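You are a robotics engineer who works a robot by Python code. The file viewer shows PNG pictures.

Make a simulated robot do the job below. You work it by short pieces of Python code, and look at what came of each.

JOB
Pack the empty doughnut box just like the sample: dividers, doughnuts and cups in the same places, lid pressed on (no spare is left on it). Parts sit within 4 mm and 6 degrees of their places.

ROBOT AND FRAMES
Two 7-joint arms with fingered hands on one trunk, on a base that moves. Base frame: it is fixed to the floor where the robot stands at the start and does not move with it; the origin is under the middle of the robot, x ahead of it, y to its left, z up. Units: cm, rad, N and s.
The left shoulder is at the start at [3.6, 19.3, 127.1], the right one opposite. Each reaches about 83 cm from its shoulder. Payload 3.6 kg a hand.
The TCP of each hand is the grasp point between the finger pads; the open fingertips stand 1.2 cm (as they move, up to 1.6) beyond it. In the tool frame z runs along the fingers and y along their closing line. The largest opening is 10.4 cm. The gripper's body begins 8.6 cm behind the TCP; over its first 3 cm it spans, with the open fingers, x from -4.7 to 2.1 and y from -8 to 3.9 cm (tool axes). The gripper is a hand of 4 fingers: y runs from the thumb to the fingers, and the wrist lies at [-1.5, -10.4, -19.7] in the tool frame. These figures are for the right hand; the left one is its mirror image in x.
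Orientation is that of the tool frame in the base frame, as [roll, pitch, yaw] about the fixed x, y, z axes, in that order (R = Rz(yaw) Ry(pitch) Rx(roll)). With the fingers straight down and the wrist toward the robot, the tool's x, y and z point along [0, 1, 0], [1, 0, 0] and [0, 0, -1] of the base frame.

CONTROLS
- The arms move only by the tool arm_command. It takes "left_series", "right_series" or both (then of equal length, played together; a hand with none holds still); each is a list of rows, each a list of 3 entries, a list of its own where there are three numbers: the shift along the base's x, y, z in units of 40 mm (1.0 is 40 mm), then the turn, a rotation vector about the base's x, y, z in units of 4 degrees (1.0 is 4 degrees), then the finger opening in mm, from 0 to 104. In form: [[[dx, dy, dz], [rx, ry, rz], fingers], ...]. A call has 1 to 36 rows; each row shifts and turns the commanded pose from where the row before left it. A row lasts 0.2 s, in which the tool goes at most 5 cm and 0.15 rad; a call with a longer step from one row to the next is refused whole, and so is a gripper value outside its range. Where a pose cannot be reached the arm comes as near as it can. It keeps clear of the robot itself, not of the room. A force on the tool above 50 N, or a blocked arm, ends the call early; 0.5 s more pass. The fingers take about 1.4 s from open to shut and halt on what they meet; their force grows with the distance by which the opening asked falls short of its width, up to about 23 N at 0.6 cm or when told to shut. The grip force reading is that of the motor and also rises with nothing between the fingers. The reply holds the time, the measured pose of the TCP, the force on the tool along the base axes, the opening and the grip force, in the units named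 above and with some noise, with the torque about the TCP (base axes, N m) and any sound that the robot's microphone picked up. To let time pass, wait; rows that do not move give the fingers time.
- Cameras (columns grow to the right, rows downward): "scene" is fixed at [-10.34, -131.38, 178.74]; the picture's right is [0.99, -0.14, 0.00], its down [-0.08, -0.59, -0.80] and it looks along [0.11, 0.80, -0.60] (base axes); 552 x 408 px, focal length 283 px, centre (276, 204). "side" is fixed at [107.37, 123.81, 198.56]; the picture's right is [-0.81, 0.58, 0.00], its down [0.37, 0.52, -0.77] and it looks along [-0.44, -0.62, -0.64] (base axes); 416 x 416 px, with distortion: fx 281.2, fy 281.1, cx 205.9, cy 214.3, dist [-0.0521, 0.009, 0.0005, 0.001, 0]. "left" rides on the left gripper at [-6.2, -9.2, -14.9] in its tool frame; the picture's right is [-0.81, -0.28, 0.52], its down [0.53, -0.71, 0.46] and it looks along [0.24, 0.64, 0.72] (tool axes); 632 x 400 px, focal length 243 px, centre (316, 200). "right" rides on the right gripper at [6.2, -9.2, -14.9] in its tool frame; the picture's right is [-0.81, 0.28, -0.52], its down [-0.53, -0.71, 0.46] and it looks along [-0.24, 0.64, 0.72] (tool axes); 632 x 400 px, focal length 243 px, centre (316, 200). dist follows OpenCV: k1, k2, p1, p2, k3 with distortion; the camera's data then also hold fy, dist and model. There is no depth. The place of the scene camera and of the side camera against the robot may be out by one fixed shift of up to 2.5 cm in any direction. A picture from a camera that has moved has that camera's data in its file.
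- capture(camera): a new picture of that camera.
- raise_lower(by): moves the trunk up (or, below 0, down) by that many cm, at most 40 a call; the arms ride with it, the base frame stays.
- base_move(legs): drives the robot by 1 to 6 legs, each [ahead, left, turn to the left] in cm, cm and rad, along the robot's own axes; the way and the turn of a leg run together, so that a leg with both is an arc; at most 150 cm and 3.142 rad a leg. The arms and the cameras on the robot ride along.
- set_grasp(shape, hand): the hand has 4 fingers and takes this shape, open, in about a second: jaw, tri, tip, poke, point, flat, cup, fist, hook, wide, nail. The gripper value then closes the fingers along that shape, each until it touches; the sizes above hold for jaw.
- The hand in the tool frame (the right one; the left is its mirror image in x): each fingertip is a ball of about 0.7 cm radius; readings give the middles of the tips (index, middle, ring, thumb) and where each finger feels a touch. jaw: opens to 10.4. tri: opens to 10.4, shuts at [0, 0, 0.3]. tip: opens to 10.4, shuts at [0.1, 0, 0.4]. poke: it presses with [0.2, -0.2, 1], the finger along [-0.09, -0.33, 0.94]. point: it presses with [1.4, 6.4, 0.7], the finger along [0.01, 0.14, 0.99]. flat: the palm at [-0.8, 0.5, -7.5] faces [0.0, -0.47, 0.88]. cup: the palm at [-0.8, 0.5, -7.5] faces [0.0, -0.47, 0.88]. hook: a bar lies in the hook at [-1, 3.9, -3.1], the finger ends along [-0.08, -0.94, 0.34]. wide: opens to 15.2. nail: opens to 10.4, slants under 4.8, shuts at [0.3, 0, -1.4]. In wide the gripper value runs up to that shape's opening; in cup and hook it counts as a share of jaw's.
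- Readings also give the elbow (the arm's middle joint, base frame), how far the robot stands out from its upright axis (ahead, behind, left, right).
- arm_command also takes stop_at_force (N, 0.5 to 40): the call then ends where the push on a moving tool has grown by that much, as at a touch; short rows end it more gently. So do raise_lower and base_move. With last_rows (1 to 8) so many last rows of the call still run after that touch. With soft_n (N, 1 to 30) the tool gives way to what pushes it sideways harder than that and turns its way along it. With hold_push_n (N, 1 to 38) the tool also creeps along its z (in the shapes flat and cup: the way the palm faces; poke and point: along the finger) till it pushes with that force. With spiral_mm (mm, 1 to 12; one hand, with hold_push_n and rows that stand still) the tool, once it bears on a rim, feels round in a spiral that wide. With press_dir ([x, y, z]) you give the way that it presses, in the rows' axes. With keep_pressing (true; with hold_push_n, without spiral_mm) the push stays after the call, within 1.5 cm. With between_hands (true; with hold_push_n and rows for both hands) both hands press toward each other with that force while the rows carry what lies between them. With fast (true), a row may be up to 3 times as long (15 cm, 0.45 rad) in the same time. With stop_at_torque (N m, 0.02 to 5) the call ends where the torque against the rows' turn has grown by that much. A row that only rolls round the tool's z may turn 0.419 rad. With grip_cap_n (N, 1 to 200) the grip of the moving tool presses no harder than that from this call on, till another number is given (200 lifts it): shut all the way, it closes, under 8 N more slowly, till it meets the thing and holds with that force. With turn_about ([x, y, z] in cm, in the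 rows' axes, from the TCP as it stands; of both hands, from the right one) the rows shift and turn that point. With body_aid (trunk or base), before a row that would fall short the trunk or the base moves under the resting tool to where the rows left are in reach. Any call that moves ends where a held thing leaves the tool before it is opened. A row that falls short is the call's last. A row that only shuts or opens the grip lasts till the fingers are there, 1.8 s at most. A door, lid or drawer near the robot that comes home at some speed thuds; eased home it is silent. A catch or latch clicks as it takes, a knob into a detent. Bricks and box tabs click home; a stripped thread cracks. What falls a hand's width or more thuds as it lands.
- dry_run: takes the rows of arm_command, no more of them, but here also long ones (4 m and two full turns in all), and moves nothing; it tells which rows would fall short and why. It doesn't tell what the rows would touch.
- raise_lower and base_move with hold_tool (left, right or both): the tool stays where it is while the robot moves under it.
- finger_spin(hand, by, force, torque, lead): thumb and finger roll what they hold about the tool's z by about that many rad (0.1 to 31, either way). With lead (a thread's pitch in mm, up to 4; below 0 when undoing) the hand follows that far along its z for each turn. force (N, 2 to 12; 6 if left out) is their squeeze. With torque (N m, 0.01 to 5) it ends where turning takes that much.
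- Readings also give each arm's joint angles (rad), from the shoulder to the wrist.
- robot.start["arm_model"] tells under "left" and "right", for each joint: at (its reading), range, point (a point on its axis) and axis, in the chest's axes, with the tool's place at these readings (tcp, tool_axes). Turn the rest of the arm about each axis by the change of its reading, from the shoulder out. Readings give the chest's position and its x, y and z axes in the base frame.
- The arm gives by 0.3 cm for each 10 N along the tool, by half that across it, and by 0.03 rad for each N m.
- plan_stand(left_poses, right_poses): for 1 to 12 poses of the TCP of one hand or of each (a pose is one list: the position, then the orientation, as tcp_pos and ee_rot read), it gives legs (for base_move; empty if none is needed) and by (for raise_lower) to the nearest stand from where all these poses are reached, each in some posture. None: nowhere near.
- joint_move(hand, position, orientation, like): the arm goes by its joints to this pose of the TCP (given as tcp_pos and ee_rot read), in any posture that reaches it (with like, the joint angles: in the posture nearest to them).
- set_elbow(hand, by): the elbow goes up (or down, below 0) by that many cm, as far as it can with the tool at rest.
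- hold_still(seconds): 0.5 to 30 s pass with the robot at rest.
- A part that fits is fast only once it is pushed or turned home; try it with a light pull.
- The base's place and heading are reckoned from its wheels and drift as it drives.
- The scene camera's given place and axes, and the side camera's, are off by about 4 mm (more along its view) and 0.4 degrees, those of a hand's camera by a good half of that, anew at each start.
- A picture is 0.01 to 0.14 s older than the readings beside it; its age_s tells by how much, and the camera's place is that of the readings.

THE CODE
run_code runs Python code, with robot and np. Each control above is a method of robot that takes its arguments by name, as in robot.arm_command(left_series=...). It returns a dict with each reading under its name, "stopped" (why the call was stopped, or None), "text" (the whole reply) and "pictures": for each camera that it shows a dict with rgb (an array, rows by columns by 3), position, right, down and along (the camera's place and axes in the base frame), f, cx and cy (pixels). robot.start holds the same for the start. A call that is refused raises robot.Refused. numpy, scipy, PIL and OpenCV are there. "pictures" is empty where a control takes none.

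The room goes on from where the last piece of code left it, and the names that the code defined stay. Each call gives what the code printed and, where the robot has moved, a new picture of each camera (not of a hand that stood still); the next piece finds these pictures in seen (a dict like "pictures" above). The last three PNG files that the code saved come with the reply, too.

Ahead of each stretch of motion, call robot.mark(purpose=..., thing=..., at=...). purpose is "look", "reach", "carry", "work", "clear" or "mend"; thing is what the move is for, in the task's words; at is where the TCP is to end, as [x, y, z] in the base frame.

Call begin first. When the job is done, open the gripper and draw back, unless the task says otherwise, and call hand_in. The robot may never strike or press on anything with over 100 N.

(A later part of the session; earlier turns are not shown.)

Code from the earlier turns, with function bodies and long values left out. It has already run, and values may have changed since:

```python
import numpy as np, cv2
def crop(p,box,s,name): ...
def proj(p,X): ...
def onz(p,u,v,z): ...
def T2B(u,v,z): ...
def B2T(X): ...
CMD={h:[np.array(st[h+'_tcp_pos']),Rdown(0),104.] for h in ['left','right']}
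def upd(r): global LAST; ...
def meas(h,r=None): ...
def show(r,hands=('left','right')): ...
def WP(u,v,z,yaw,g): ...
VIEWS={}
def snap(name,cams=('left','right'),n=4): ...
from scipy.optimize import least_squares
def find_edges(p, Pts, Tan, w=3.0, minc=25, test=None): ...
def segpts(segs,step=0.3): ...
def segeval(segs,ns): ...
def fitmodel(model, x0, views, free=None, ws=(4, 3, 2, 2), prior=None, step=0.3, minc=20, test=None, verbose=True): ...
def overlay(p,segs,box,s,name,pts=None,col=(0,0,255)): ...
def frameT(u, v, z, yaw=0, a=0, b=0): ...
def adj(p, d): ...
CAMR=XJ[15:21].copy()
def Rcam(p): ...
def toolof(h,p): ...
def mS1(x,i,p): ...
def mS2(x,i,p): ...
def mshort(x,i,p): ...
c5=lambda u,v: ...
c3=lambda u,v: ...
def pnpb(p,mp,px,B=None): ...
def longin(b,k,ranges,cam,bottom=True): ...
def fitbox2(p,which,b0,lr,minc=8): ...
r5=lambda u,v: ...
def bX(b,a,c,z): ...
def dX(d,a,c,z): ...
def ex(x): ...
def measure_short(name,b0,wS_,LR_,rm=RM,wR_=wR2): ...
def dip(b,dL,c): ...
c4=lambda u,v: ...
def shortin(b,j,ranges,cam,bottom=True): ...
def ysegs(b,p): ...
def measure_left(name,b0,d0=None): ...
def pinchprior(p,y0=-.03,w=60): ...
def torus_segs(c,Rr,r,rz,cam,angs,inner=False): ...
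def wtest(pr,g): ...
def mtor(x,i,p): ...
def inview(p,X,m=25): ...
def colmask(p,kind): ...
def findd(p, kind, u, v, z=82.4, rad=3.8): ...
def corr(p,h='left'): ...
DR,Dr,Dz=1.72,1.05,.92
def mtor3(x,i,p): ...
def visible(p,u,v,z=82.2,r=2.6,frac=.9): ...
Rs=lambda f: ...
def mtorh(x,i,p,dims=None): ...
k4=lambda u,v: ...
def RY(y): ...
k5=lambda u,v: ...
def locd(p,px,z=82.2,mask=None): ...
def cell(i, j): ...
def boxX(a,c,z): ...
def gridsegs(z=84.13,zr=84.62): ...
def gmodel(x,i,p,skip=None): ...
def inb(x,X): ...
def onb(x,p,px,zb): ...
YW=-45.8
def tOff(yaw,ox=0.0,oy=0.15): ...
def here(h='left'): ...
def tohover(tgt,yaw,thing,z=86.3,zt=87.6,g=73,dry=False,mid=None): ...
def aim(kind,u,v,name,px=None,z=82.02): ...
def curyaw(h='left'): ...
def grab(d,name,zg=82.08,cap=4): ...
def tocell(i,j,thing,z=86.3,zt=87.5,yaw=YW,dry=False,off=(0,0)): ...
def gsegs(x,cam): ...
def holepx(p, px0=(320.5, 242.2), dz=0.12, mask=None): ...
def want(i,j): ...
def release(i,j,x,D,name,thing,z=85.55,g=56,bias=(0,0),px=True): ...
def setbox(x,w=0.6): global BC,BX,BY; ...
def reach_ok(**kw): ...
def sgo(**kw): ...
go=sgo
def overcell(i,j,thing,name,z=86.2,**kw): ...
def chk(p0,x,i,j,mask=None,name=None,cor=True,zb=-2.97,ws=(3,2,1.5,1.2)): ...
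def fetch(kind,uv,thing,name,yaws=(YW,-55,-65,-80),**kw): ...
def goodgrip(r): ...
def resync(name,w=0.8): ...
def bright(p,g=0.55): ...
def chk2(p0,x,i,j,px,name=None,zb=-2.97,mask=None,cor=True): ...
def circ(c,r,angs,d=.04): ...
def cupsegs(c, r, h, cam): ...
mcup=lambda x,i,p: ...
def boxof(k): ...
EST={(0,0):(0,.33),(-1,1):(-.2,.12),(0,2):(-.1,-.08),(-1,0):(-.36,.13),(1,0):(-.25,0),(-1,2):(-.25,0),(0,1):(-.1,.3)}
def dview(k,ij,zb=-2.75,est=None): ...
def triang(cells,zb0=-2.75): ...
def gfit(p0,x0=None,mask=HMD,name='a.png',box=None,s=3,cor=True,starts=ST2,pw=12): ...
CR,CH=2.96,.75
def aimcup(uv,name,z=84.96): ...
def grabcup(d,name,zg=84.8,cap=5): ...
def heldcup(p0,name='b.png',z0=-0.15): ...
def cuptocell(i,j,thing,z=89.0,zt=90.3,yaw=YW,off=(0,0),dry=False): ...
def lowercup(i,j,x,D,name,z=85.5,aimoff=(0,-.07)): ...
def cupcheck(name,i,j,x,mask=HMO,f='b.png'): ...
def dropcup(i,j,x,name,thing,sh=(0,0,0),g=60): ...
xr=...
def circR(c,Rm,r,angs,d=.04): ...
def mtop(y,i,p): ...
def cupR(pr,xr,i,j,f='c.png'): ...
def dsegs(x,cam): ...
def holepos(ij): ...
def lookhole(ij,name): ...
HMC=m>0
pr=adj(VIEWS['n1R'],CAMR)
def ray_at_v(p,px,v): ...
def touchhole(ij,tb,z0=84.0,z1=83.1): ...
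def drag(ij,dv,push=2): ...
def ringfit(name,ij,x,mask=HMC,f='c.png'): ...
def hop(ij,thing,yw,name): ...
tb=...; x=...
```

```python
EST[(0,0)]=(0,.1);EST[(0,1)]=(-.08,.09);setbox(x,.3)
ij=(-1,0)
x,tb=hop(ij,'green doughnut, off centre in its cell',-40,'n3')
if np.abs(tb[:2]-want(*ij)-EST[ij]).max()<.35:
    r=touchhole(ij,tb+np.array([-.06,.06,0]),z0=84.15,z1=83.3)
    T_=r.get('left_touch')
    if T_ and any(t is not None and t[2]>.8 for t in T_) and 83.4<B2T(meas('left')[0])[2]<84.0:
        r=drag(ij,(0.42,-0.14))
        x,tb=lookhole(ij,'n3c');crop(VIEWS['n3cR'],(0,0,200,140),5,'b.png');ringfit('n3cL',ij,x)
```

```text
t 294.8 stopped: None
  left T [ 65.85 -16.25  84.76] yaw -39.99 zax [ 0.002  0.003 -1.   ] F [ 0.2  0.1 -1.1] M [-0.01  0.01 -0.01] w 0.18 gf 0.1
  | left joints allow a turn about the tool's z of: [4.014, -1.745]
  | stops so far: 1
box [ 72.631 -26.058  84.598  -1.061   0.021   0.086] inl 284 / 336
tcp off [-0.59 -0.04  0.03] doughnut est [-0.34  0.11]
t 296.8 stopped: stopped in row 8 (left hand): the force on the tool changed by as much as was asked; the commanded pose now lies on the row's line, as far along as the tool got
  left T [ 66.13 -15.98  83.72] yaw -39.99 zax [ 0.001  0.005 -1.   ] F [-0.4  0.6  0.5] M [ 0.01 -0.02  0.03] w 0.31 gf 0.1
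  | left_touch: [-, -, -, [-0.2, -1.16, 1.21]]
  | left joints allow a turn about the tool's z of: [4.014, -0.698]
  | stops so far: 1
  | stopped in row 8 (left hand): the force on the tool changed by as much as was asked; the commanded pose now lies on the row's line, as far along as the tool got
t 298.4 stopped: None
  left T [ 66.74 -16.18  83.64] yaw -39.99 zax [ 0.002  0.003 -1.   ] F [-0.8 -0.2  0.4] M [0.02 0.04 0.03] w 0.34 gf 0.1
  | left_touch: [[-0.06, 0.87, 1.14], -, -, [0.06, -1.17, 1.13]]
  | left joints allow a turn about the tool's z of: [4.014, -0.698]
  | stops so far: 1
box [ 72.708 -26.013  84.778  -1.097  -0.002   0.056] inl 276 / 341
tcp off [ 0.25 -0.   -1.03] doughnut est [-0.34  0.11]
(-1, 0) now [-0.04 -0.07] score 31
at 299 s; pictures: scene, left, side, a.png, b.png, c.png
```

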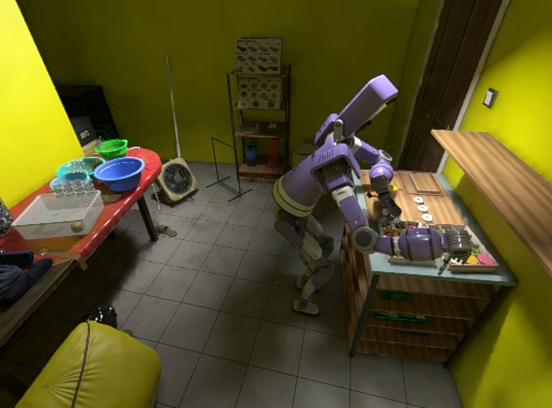

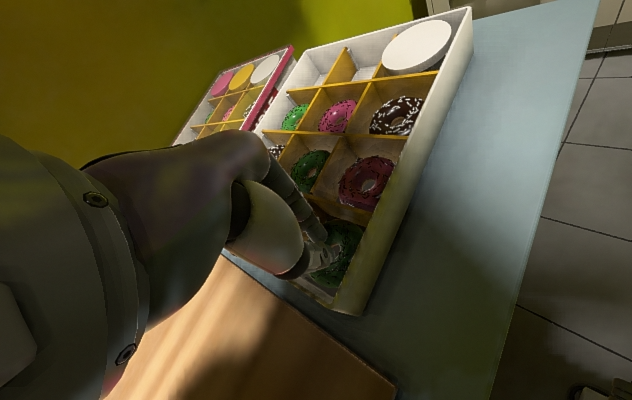

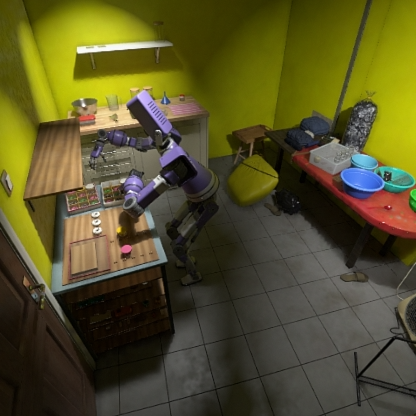

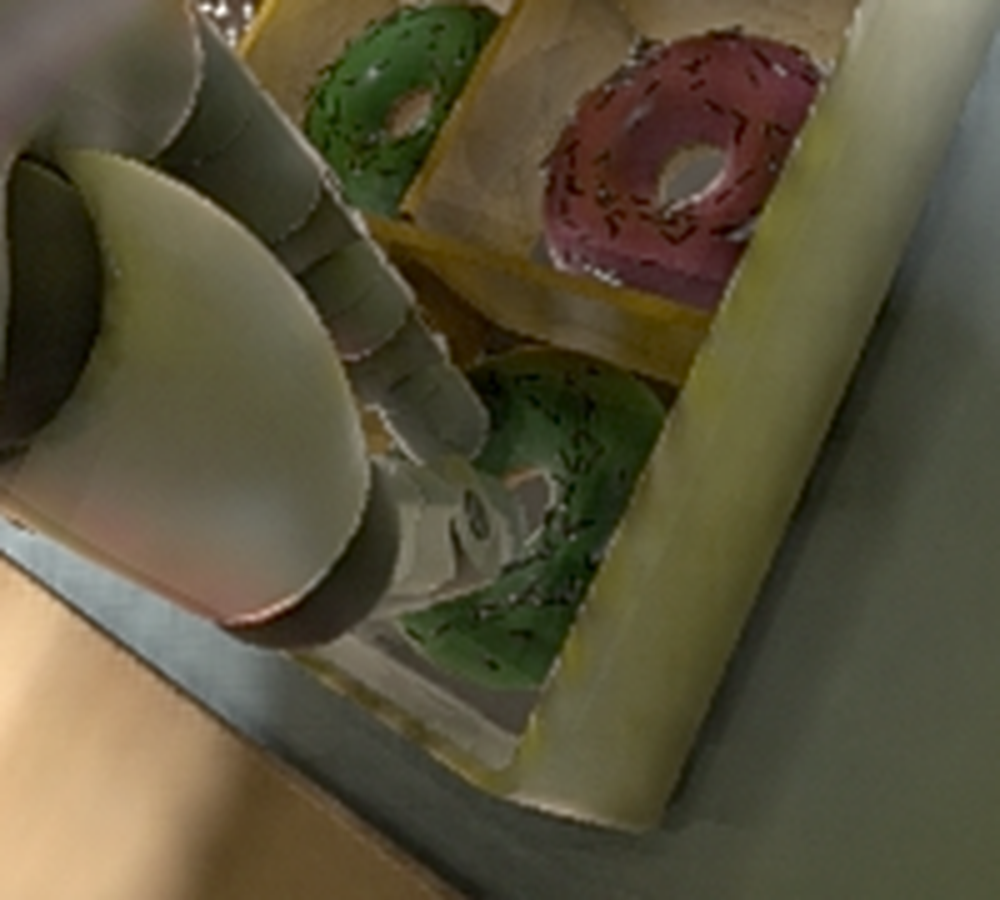

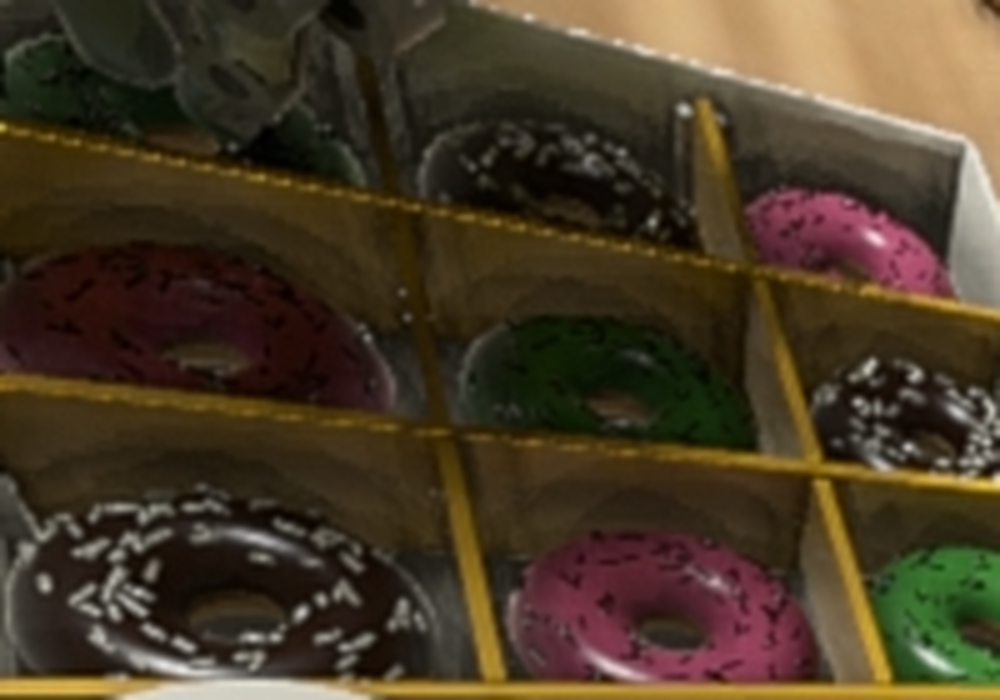

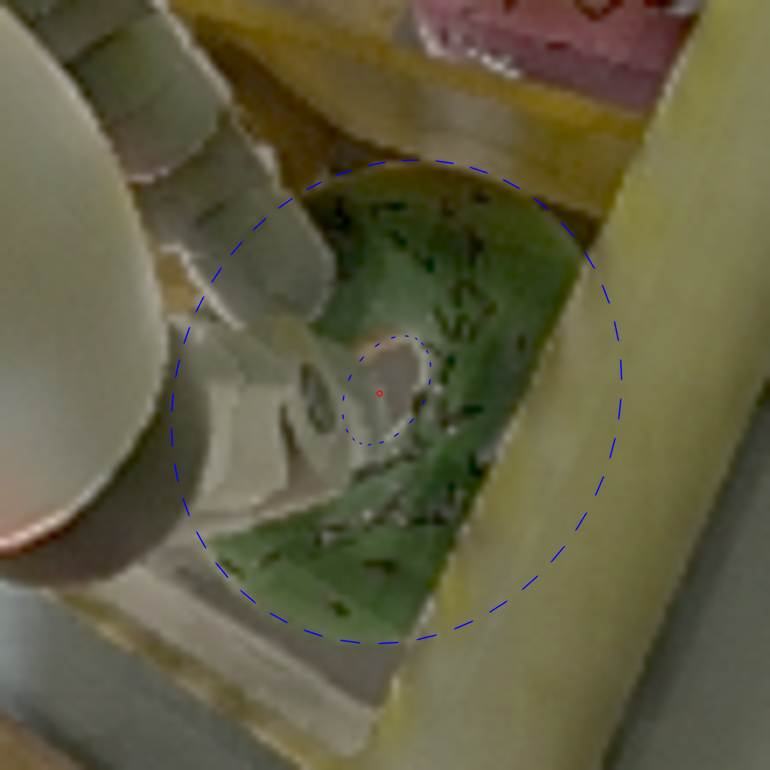

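```python
EST[(-1,0)]=(-.04,-.05);setbox(x,.3)
pp=corr(VIEWS['c2hL'])
P_=np.array([B2T(onz(pp,*px,84.96))[:2] for px in((345,361.5),(308,392),(320,372.5),(332,364))])
sol=least_squares(lambda c:np.linalg.norm(P_-c,axis=1)-CR,[76,17]).x;print('yellow',sol)
cand=[]
for k,p in VIEWS.items():
    if k[-1] in 'LR' and k[0]=='s' and k not in('s0L','s0R'):
        for nm,c in(('pink',(76,34)),):
            X=T2B(*c,84.96);q=proj(p,X)
            if (X-p['position'])@p['along']>3 and 30<q[0]<600 and 30<q[1]<370:
                col=p['rgb'][int(q[1]),int(q[0])];cand.append((k,q.round(),np.linalg.norm(X-p['position']).round(),col))
for c in cand: print(c)
```

```text
yellow [75.3100608  17.00772621]
('s1L', array([326., 199.]), np.float64(35.0), array([251, 128, 170], dtype=uint8))
('s2L', array([283., 175.]), np.float64(29.0), array([40, 39, 29], dtype=uint8))
('s3L', array([259., 157.]), np.float64(27.0), array([95, 86, 69], dtype=uint8))
('s8L', array([290., 212.]), np.float64(26.0), array([60, 43, 20], dtype=uint8))
('s9L', array([267., 192.]), np.float64(24.0), array([191, 178, 159], dtype=uint8))
('s22L', array([295., 367.]), np.float64(20.0), array([68, 26, 18], dtype=uint8))
at 299 s; pictures: none, as the robot has not moved
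```

```python
pp=corr(VIEWS['s1L']);xp=fitmodel(mcup,[76,34,84.96,CR,CH],[pp],free=[0,1],ws=(8,5,3,2,1.2),step=.2,minc=12);print(xp)
q=proj(pp,T2B(*xp[:3])).astype(int);overlay(pp,mcup(xp,0,pp),(q[0]-60,q[1]-60,q[0]+60,q[1]+60),6,'b.png')
h=here();yw=-45.8;tg=sol-tOff(yw,0,0.0)
robot.mark(purpose='reach',thing='yellow cup',at=list(T2B(*tg,84.8)))
r=go(left=[WP(h[0],h[1],85.6,-40,3),WP(h[0]+1.2,h[1]+2.5,87.3,-41,10),WP(72,-3,88,-45,45),WP(tg[0],tg[1]-4,88.1,yw,72),WP(*tg,87.2,yw,76)],vmax=3.2,tail=1)
d,p=aimcup(sol,'yh')
```

```text
n 82 med|r| 0.096 inl 0.94 sd [0.01  0.011]
[75.40460014 33.39658899 84.96        2.96        0.75      ]
t 301.9 stopped: None
  left T [75.25 17.06 87.09] yaw -45.84 zax [ 0.002 -0.    -1.   ] F [0.3 0.7 0.5] M [ 0.01 -0.01 -0.01] w 7.64 gf 0.0
  | left joints allow a turn about the tool's z of: [3.316, -2.443]
  | stops so far: 1
n 81 med|r| 0.081 inl 0.99 sd [0.02  0.014 0.039]
n 82 med|r| 0.112 inl 0.98 sd [0.005 0.007]
fit [75.44 17.08] free z [75.38 17.12 85.08] tcp by cam [75.11 17.01 87.18] cmd [75.31 17.01 87.2 ]
at 302 s; pictures: scene, left, side, b.png, a.png
```

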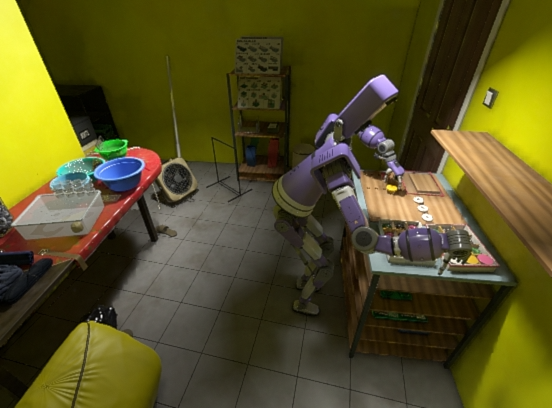

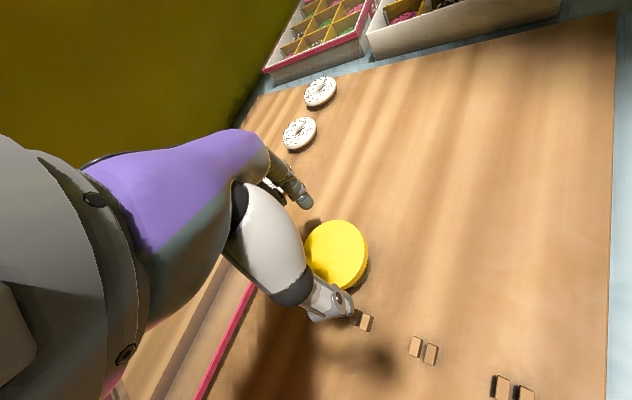

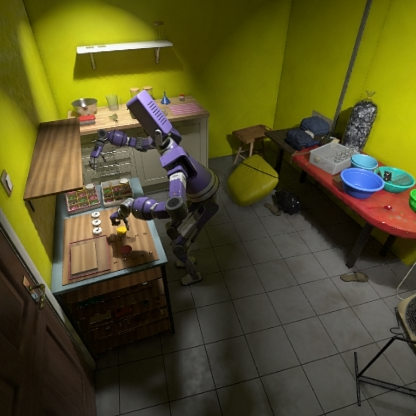

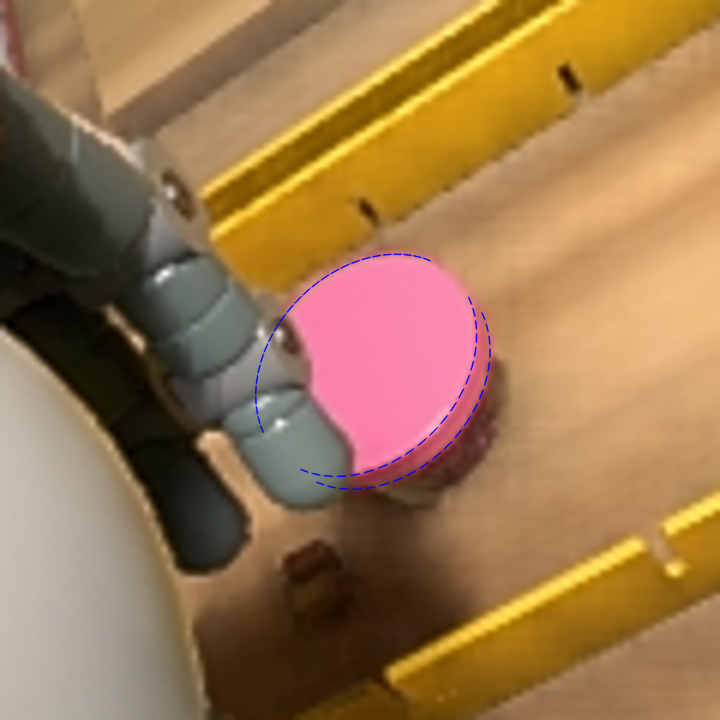

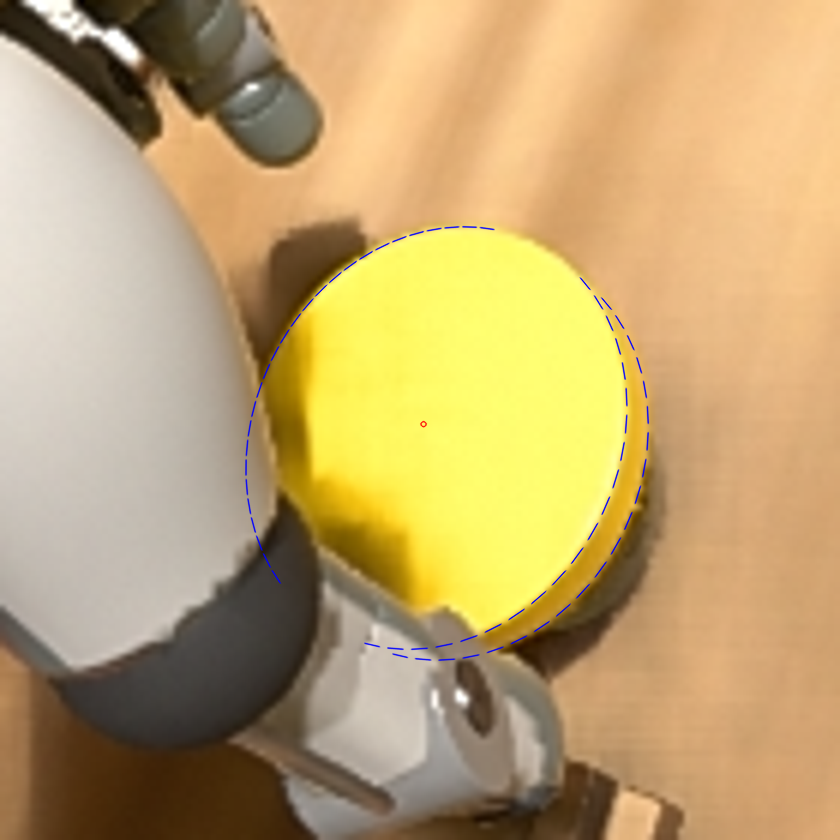

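```python
resync('yh')
def goodcup(r):
    T=r.get('left_touch');F=r['left_fingertips']
    ok=(not r['stopped']) and T and T[0] is not None and T[3] is not None and 5.2<r['left_grip_width']<5.8 and abs(T[0][2]-F[0][2])<.25 and abs(T[3][2]-F[3][2])<.25 and abs(T[0][0]-F[0][0])<.3 and abs(T[3][0]-F[3][0])<.3
    print('good grip' if ok else 'CHECK GRIP');return ok
def overcup(i,j,thing,name):
    r=cuptocell(i,j,thing,off=(.1,-.15))
    o=snap(name,n=1)
    x,p=gfit(o['left'],s=4)
    D=heldcup(o['left']);t,R=toolof('left',o['left'])
    print('cup off',(inb(x,D)-np.r_[want(i,j),0]).round(2),'tcp off',(inb(x,t)-np.r_[want(i,j),0]).round(2))
    crop(o['right'],(0,0,300,250),4,'c.png');return x,D
r=grabcup(d+tOff(-45.8),'yh',zg=84.85)
if goodcup(r): x,D=overcup(0,3,'yellow cup','yc')
```

```text
resync [-0.13  0.02 -0.07]
target [75.54 17.11]
t 305.2 stopped: None
  left T [75.64 17.02 84.7 ] yaw -45.84 zax [ 0.003  0.001 -1.   ] F [ 0.3 -1.1 -0.5] M [-0.02 -0.01 -0.01] w 5.27 gf 4.8
  | left_touch: [[0.0, 2.73, 0.3], -, -, [-0.06, -3.24, 0.31]]
  | left joints allow a turn about the tool's z of: [3.316, -2.443]
  | stops so far: 1
[[0.0, 3.2, 0.41], [0.86, -0.27, -5.16], [2.51, -0.69, -6.06], [-0.16, -3.72, 0.32]]
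good grip
t 311.0 stopped: None
  left T [ 72.55 -36.    88.93] yaw -45.84 zax [ 0.003  0.002 -1.   ] F [ 0.4 -0.6 -0.7] M [ 0.02 -0.04  0.01] w 5.32 gf 4.6
  | left_touch: [[0.0, 2.63, 0.39], -, -, [-0.09, -3.3, 0.29]]
  | left joints allow a turn about the tool's z of: [1.222, -0.349]
  | stops so far: 1
[[0.0, 3.2, 0.41], [0.91, -0.18, -5.73], [2.43, -0.51, -6.35], [0.01, -3.71, 0.32]]
box [ 72.464 -26.065  84.651  -0.895   0.154  -0.128] inl 129 / 168
n 56 med|r| 0.11 inl 0.88 sd [0.047 0.028 0.086]
cup in tool [ 0.08 -0.16 -0.06]
cup off [ 0.26 -0.08  4.35] tcp off [ 0.32 -0.26  4.29]
at 311 s; pictures: scene, left, side, a.png, b.png, c.png
```

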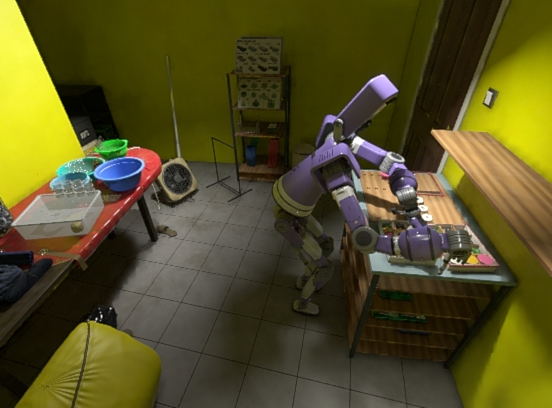

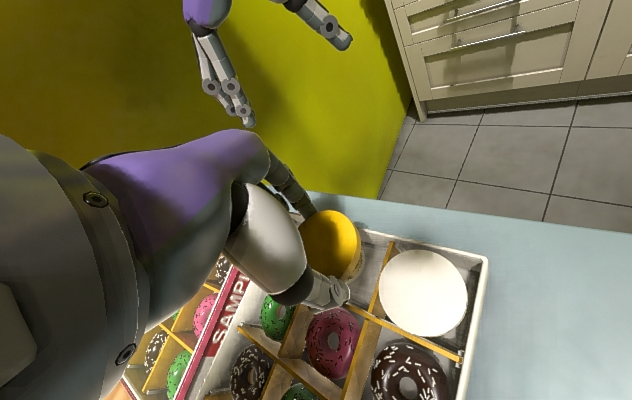

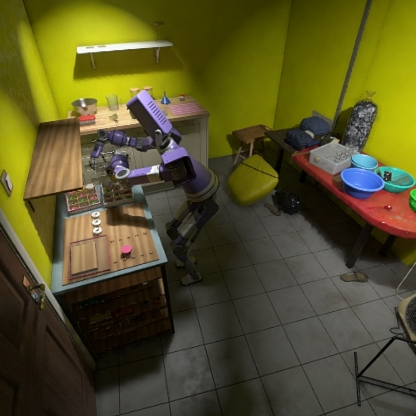

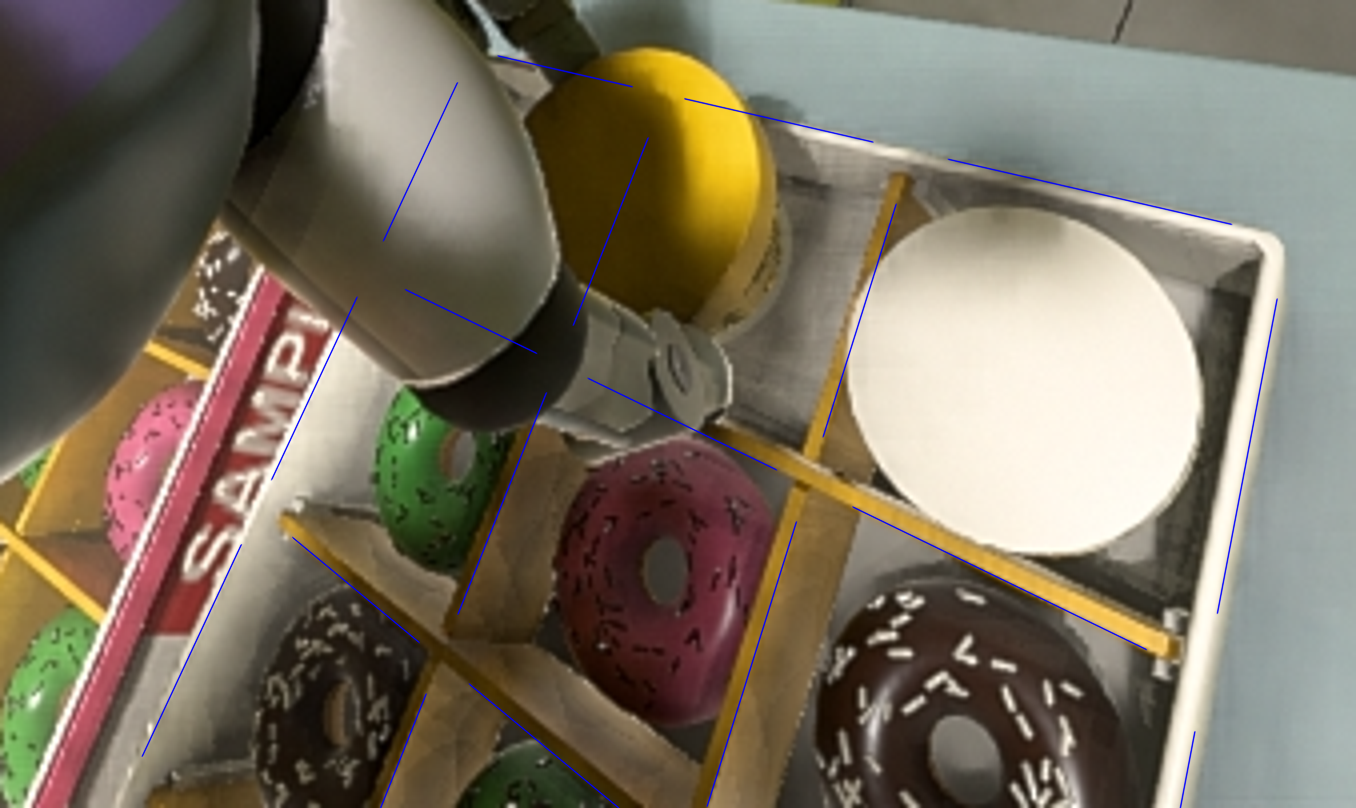

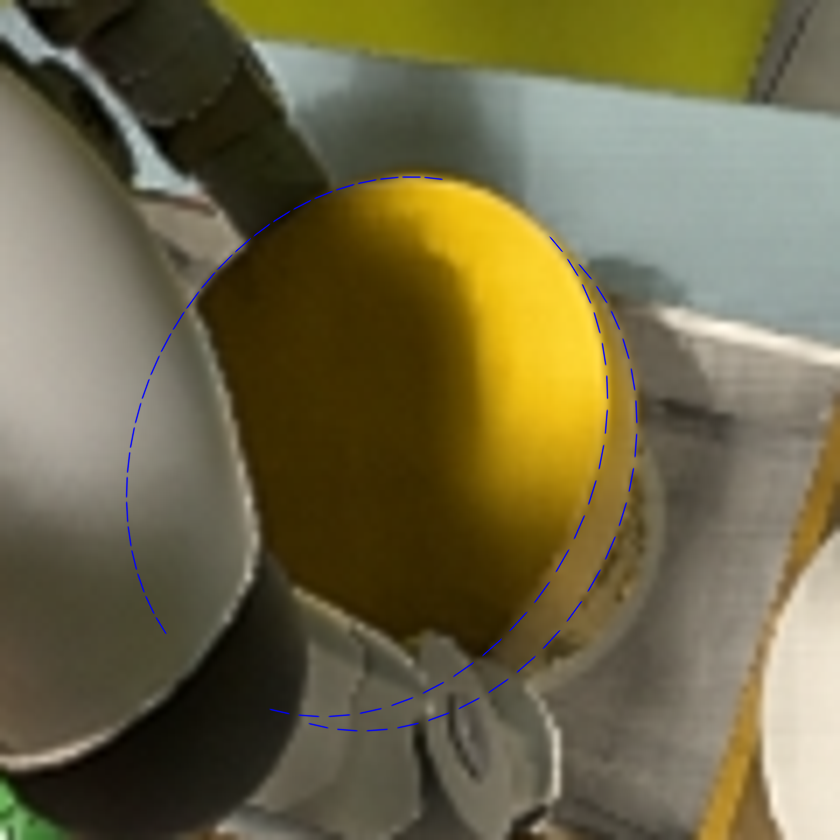

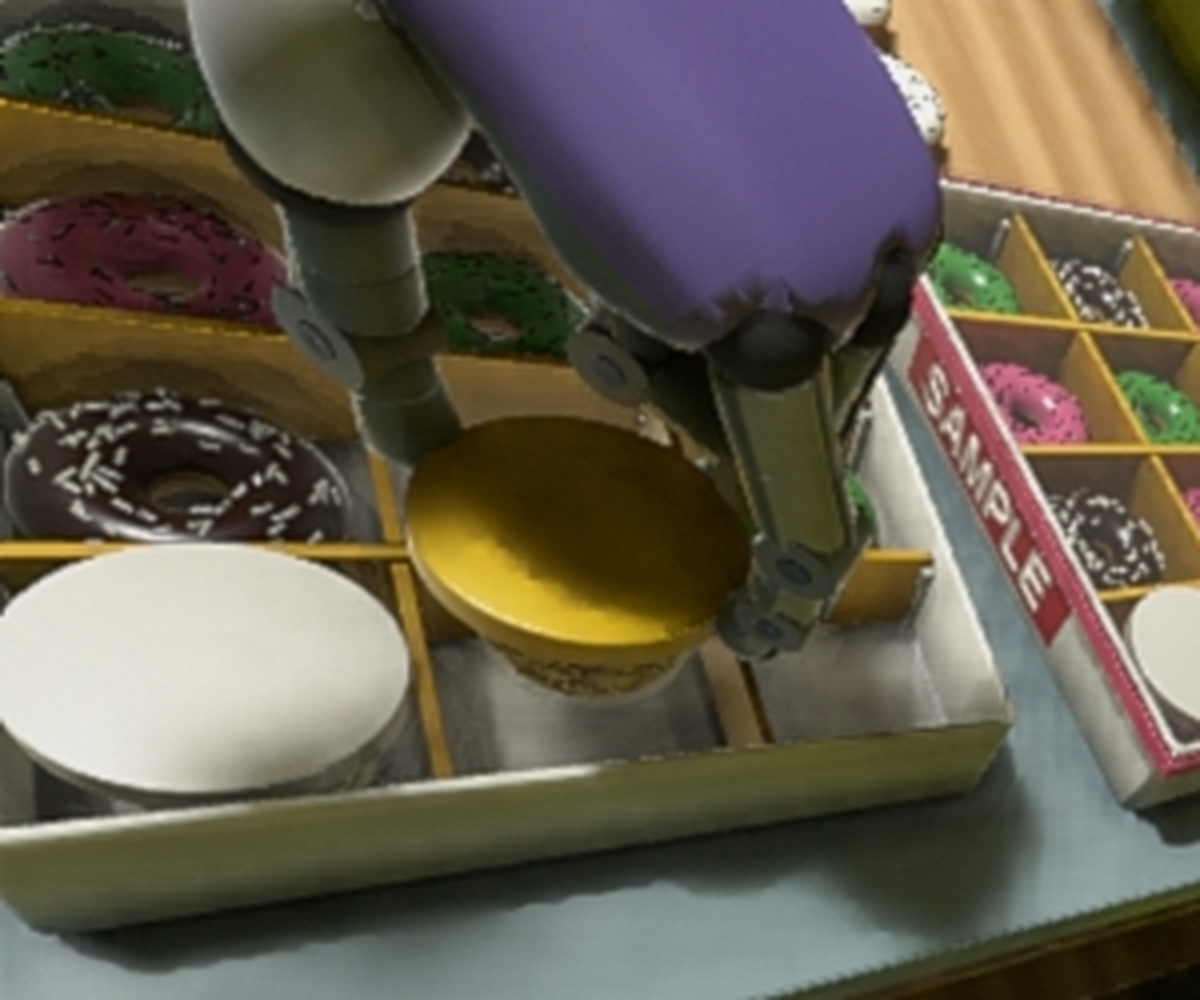

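```python
def rview(name):
    q=dict(VIEWS[name]);r0=VIEWS['m2R']
    for k in('position','right','down','along'): q[k]=r0[k]   # the right hand has not moved
    return adj(q,CAMR)
XR=xr.copy()
def cupfromR(name,i,j,zb,f='c.png'):
    pr=rview(name);o_,R_=frameT(*XR[:4],*XR[4:6]);best=None
    for da in(-.25,0,.25):
      for dc in(-.25,0,.25):
        c0=B2T(o_+R_@np.r_[want(i,j)+(da,dc),zb])
        y=fitmodel(mcup,[*c0,CR,CH],[pr],free=[0,1],ws=(2,1.5),step=.2,minc=8,verbose=False)
        y=fitmodel(mcup,y,[pr],free=[0,1,2],ws=(1.2,),step=.2,minc=8,verbose=False,prior=lambda y:(y[2]-c0[2])*3)
        S_=mcup(y,0,pr);Pp,Tt=segeval(S_,segpts(S_,.2));f_,n,ok=find_edges(pr,Pp,Tt,1.2,6);sc=((abs(((proj(pr,Pp)-f_)*n).sum(1))<.3)&ok).sum()
        if best is None or sc>best[0]: best=(sc,y)
    y=best[1];off=inb(XR,T2B(*y[:3]))-np.r_[want(i,j),0];print('right cam: cup off',off.round(2),best[0])
    q=proj(pr,T2B(*y[:3])).astype(int);overlay(pr,mcup(y,0,pr),(q[0]-65,q[1]-50,q[0]+65,q[1]+60),7,f);return off
cupfromR('ycR',0,3,4.3)
x,p=gfit(VIEWS['ycL'],s=4,starts=[(a,b_,c) for a in(0,.12) for b_ in(-.12,0,.12) for c in(-.15,0,.15)])
t,R=toolof('left',VIEWS['ycL'])
print('cup off',(inb(x,D)-np.r_[want(0,3),0]).round(2),'tcp off',(inb(x,t)-np.r_[want(0,3),0]).round(2))
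```

```text
right cam: cup off [-0.15  0.03  4.27] 93
box [ 72.753 -26.066  84.646  -0.883   0.087  -0.06 ] inl 129 / 169
cup off [-0.04 -0.09  4.34] tcp off [ 0.02 -0.26  4.28]
at 311 s; pictures: c.png, a.png
```

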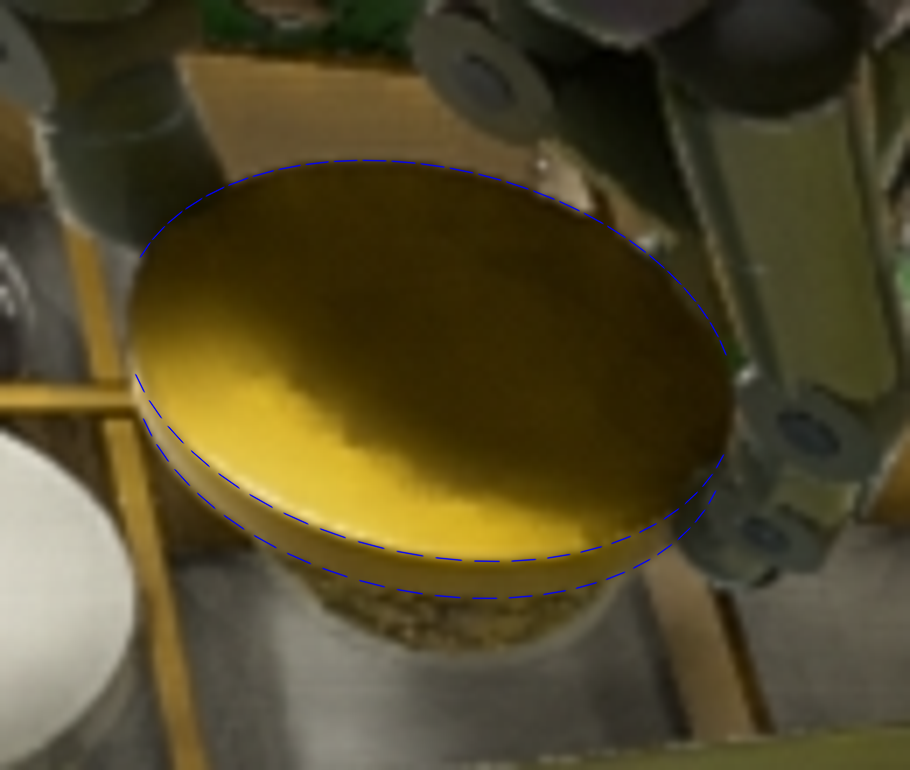

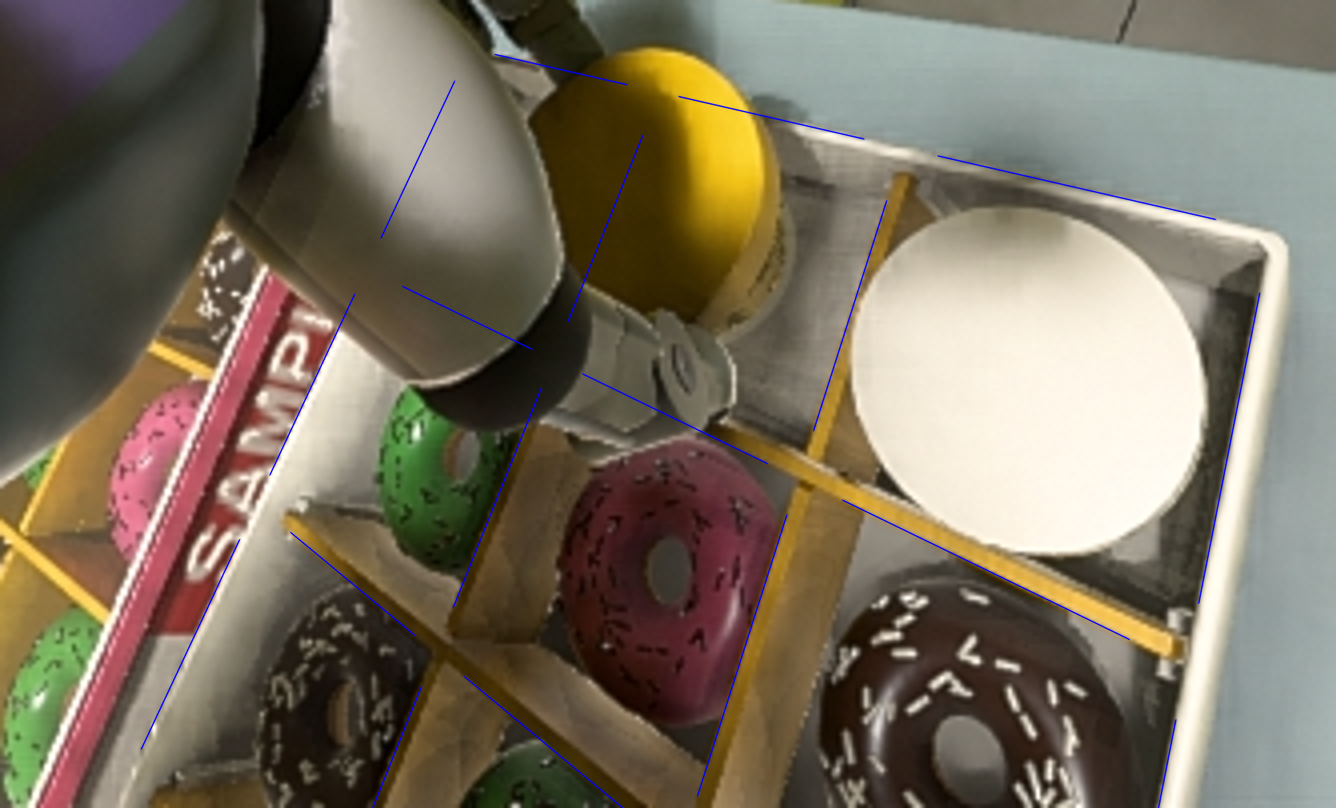

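```python
tg=here()[:2]+np.array([.1,-.05])
r=go(left=[WP(*tg,88,YW,0),WP(*tg,85.62,YW,0)],vmax=0.6,stop_at_force=2)
o=snap('yl',n=1);off=cupfromR('ylR',0,3,.95)
if not r['stopped'] and abs(off[0])<.12 and -.2<off[1]<.1:
    r,x2=dropcup(0,3,x,'yr','yellow cup',g=59);cupfromR('yrR',0,3,-.2,f='a.png')
```

```text
t 312.9 stopped: None
  left T [ 72.8  -35.91  85.67] yaw -45.84 zax [ 0.003  0.001 -1.   ] F [ 0.3 -0.1  0.1] M [ 0.02 -0.04  0.  ] w 5.28 gf 4.8
  | left_touch: [[-0.07, 2.8, 0.4], -, -, [-0.03, -3.25, 0.33]]
  | left joints allow a turn about the tool's z of: [1.222, -0.349]
  | stops so far: 1
right cam: cup off [0.13 0.07 0.94] 88
at 313 s; pictures: scene, left, side, c.png
```

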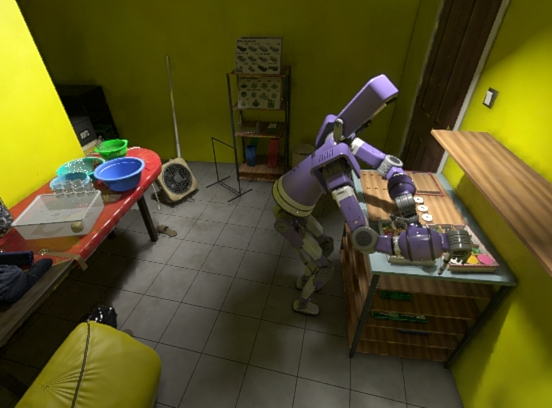

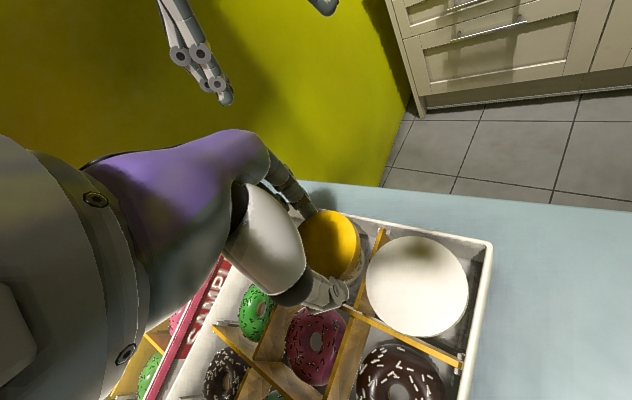

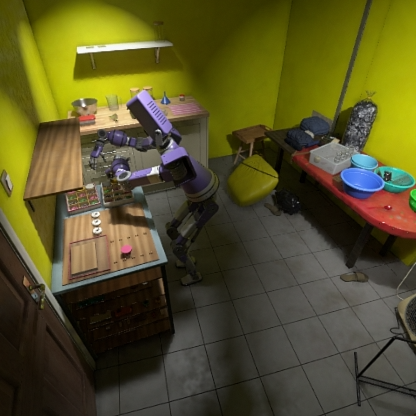

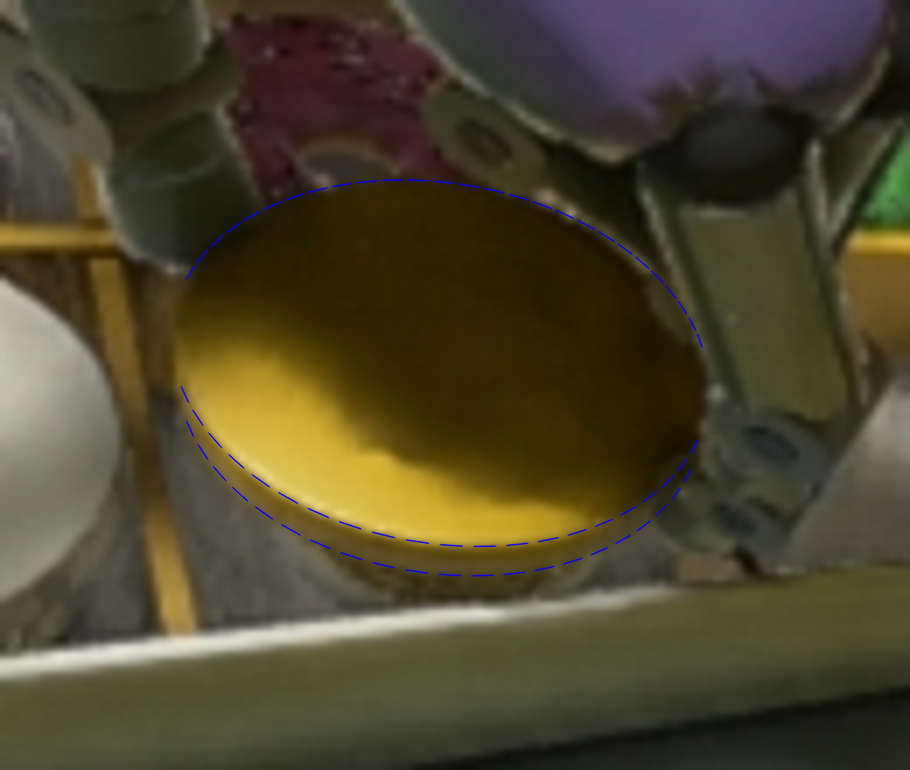

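```python
r,x2=dropcup(0,3,x,'yr','yellow cup',sh=(-.1,-.12,-.05),g=59);cupfromR('yrR',0,3,-.2,f='a.png')
```

```text
t 314.3 stopped: None
  left T [ 72.66 -36.05  85.56] yaw -45.84 zax [ 0.003  0.001 -1.   ] F [0.3 0.1 1.1] M [ 0.03 -0.   -0.02] w 5.86 gf 0.0
  | left joints allow a turn about the tool's z of: [1.222, -0.349]
  | stops so far: 1
[[-0.05, 3.51, 0.34], [0.91, -0.18, -5.73], [2.43, -0.51, -6.35], [-0.09, -3.98, 0.24]]
box [ 72.606 -25.997  84.64   -0.971   0.192  -0.121] inl 134 / 156
cup (0, 3) off [ 0.02 -0.19 -0.15] score 46
right cam: cup off [-0.04 -0.02 -0.34] 68
at 314 s; pictures: scene, left, side, b.png, c.png, a.png
```

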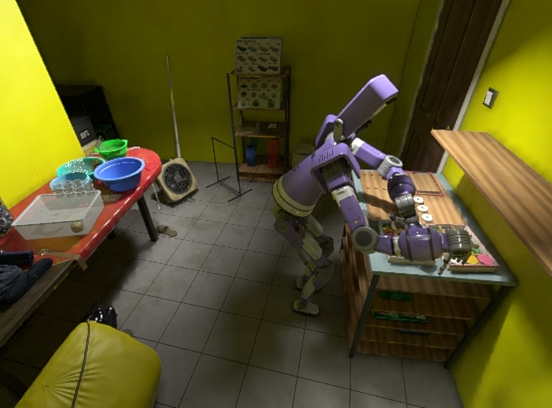

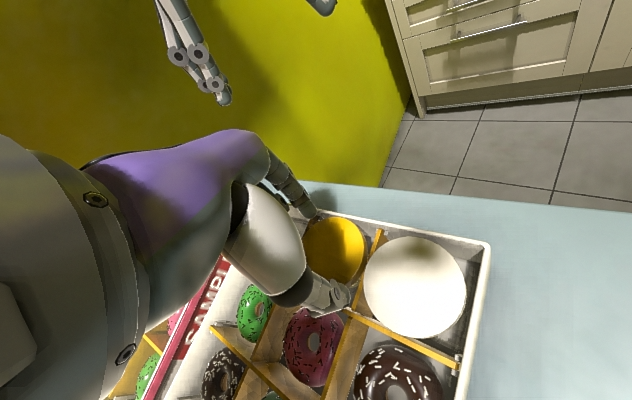

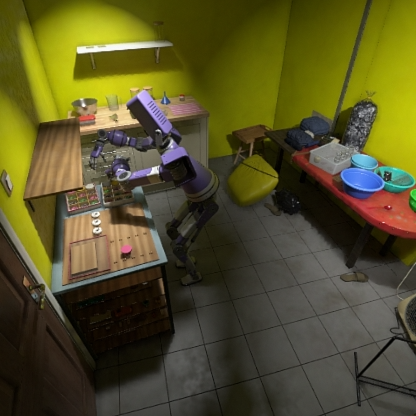

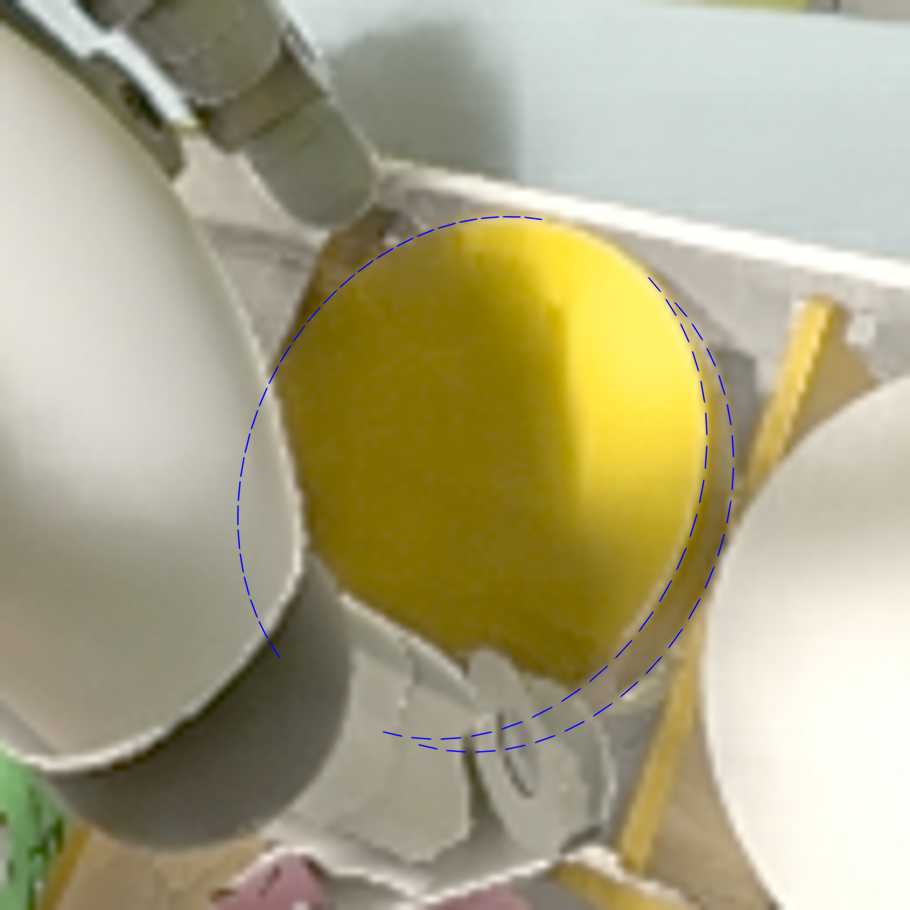

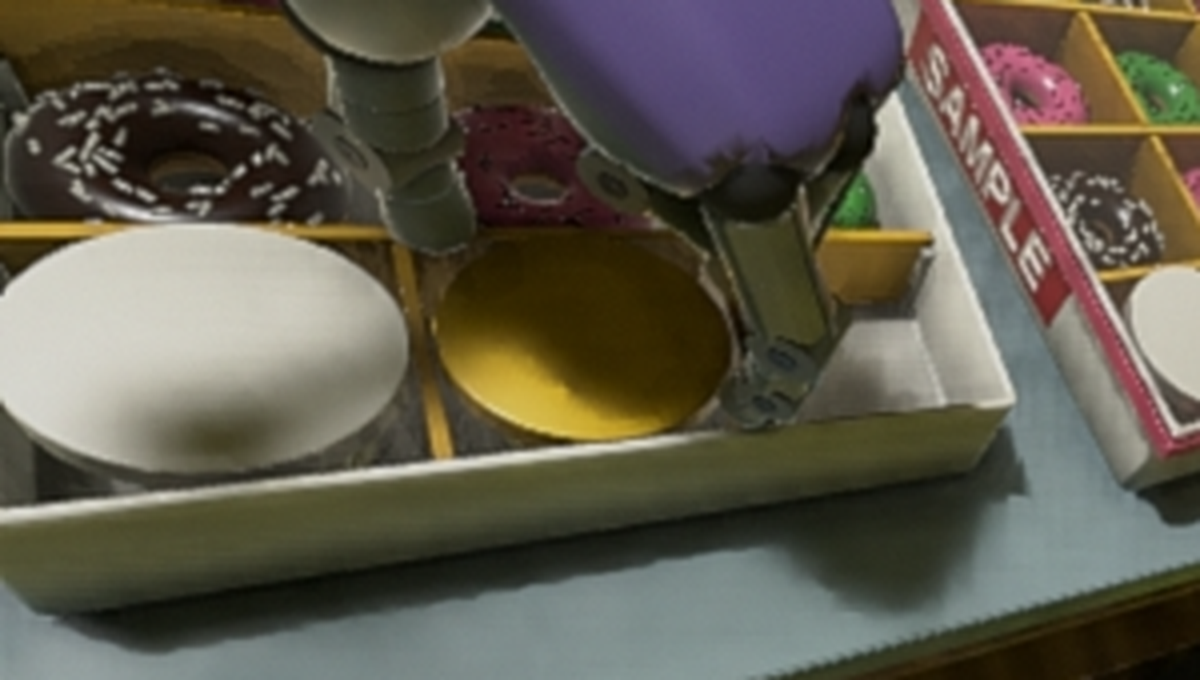

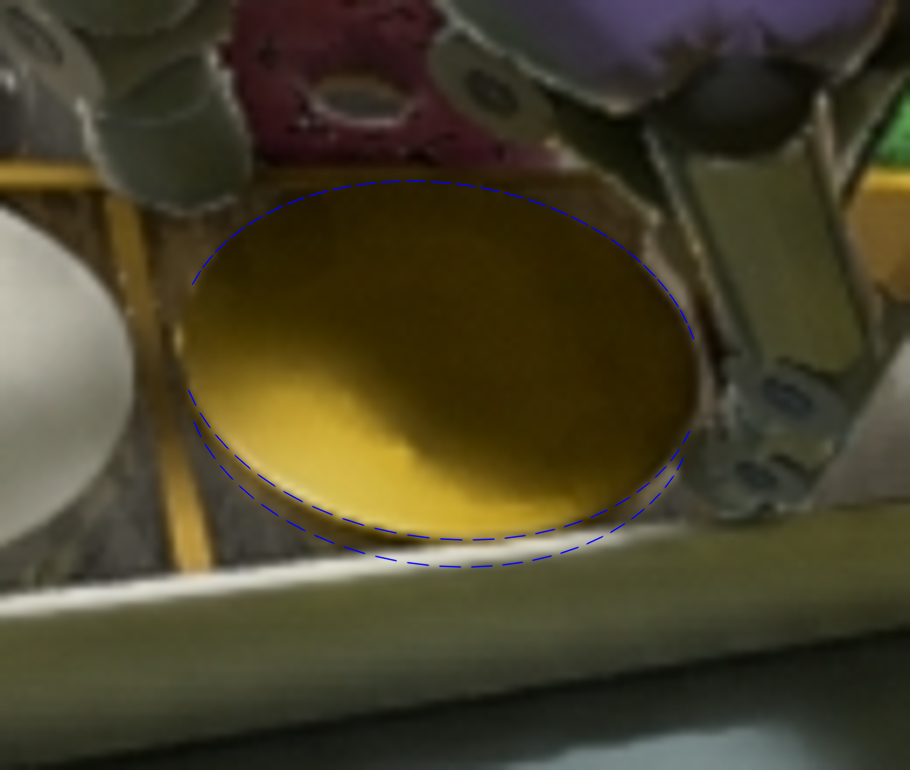

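```python
uv=np.array([75.4,33.4])
r=tohover(uv,-45.8,'pink cup',z=87.2,zt=88.2,g=76)
d,p=aimcup(uv,'kh')
```

```text
t 320.3 stopped: None
  left T [75.34 33.38 87.32] yaw -45.84 zax [ 0.002 -0.003 -1.   ] F [-0.2  0.3  1.3] M [ 0.    0.   -0.01] w 7.62 gf 0.0
  | left joints allow a turn about the tool's z of: [2.618, -3.142]
  | stops so far: 1
n 89 med|r| 0.071 inl 0.99 sd [0.016 0.012 0.031]
n 89 med|r| 0.101 inl 0.99 sd [0.004 0.007]
fit [75.32 33.44] free z [75.35 33.42 84.9 ] tcp by cam [75.33 33.37 87.18] cmd [75.4 33.4 87.2]
at 320 s; pictures: scene, left, side, a.png
```

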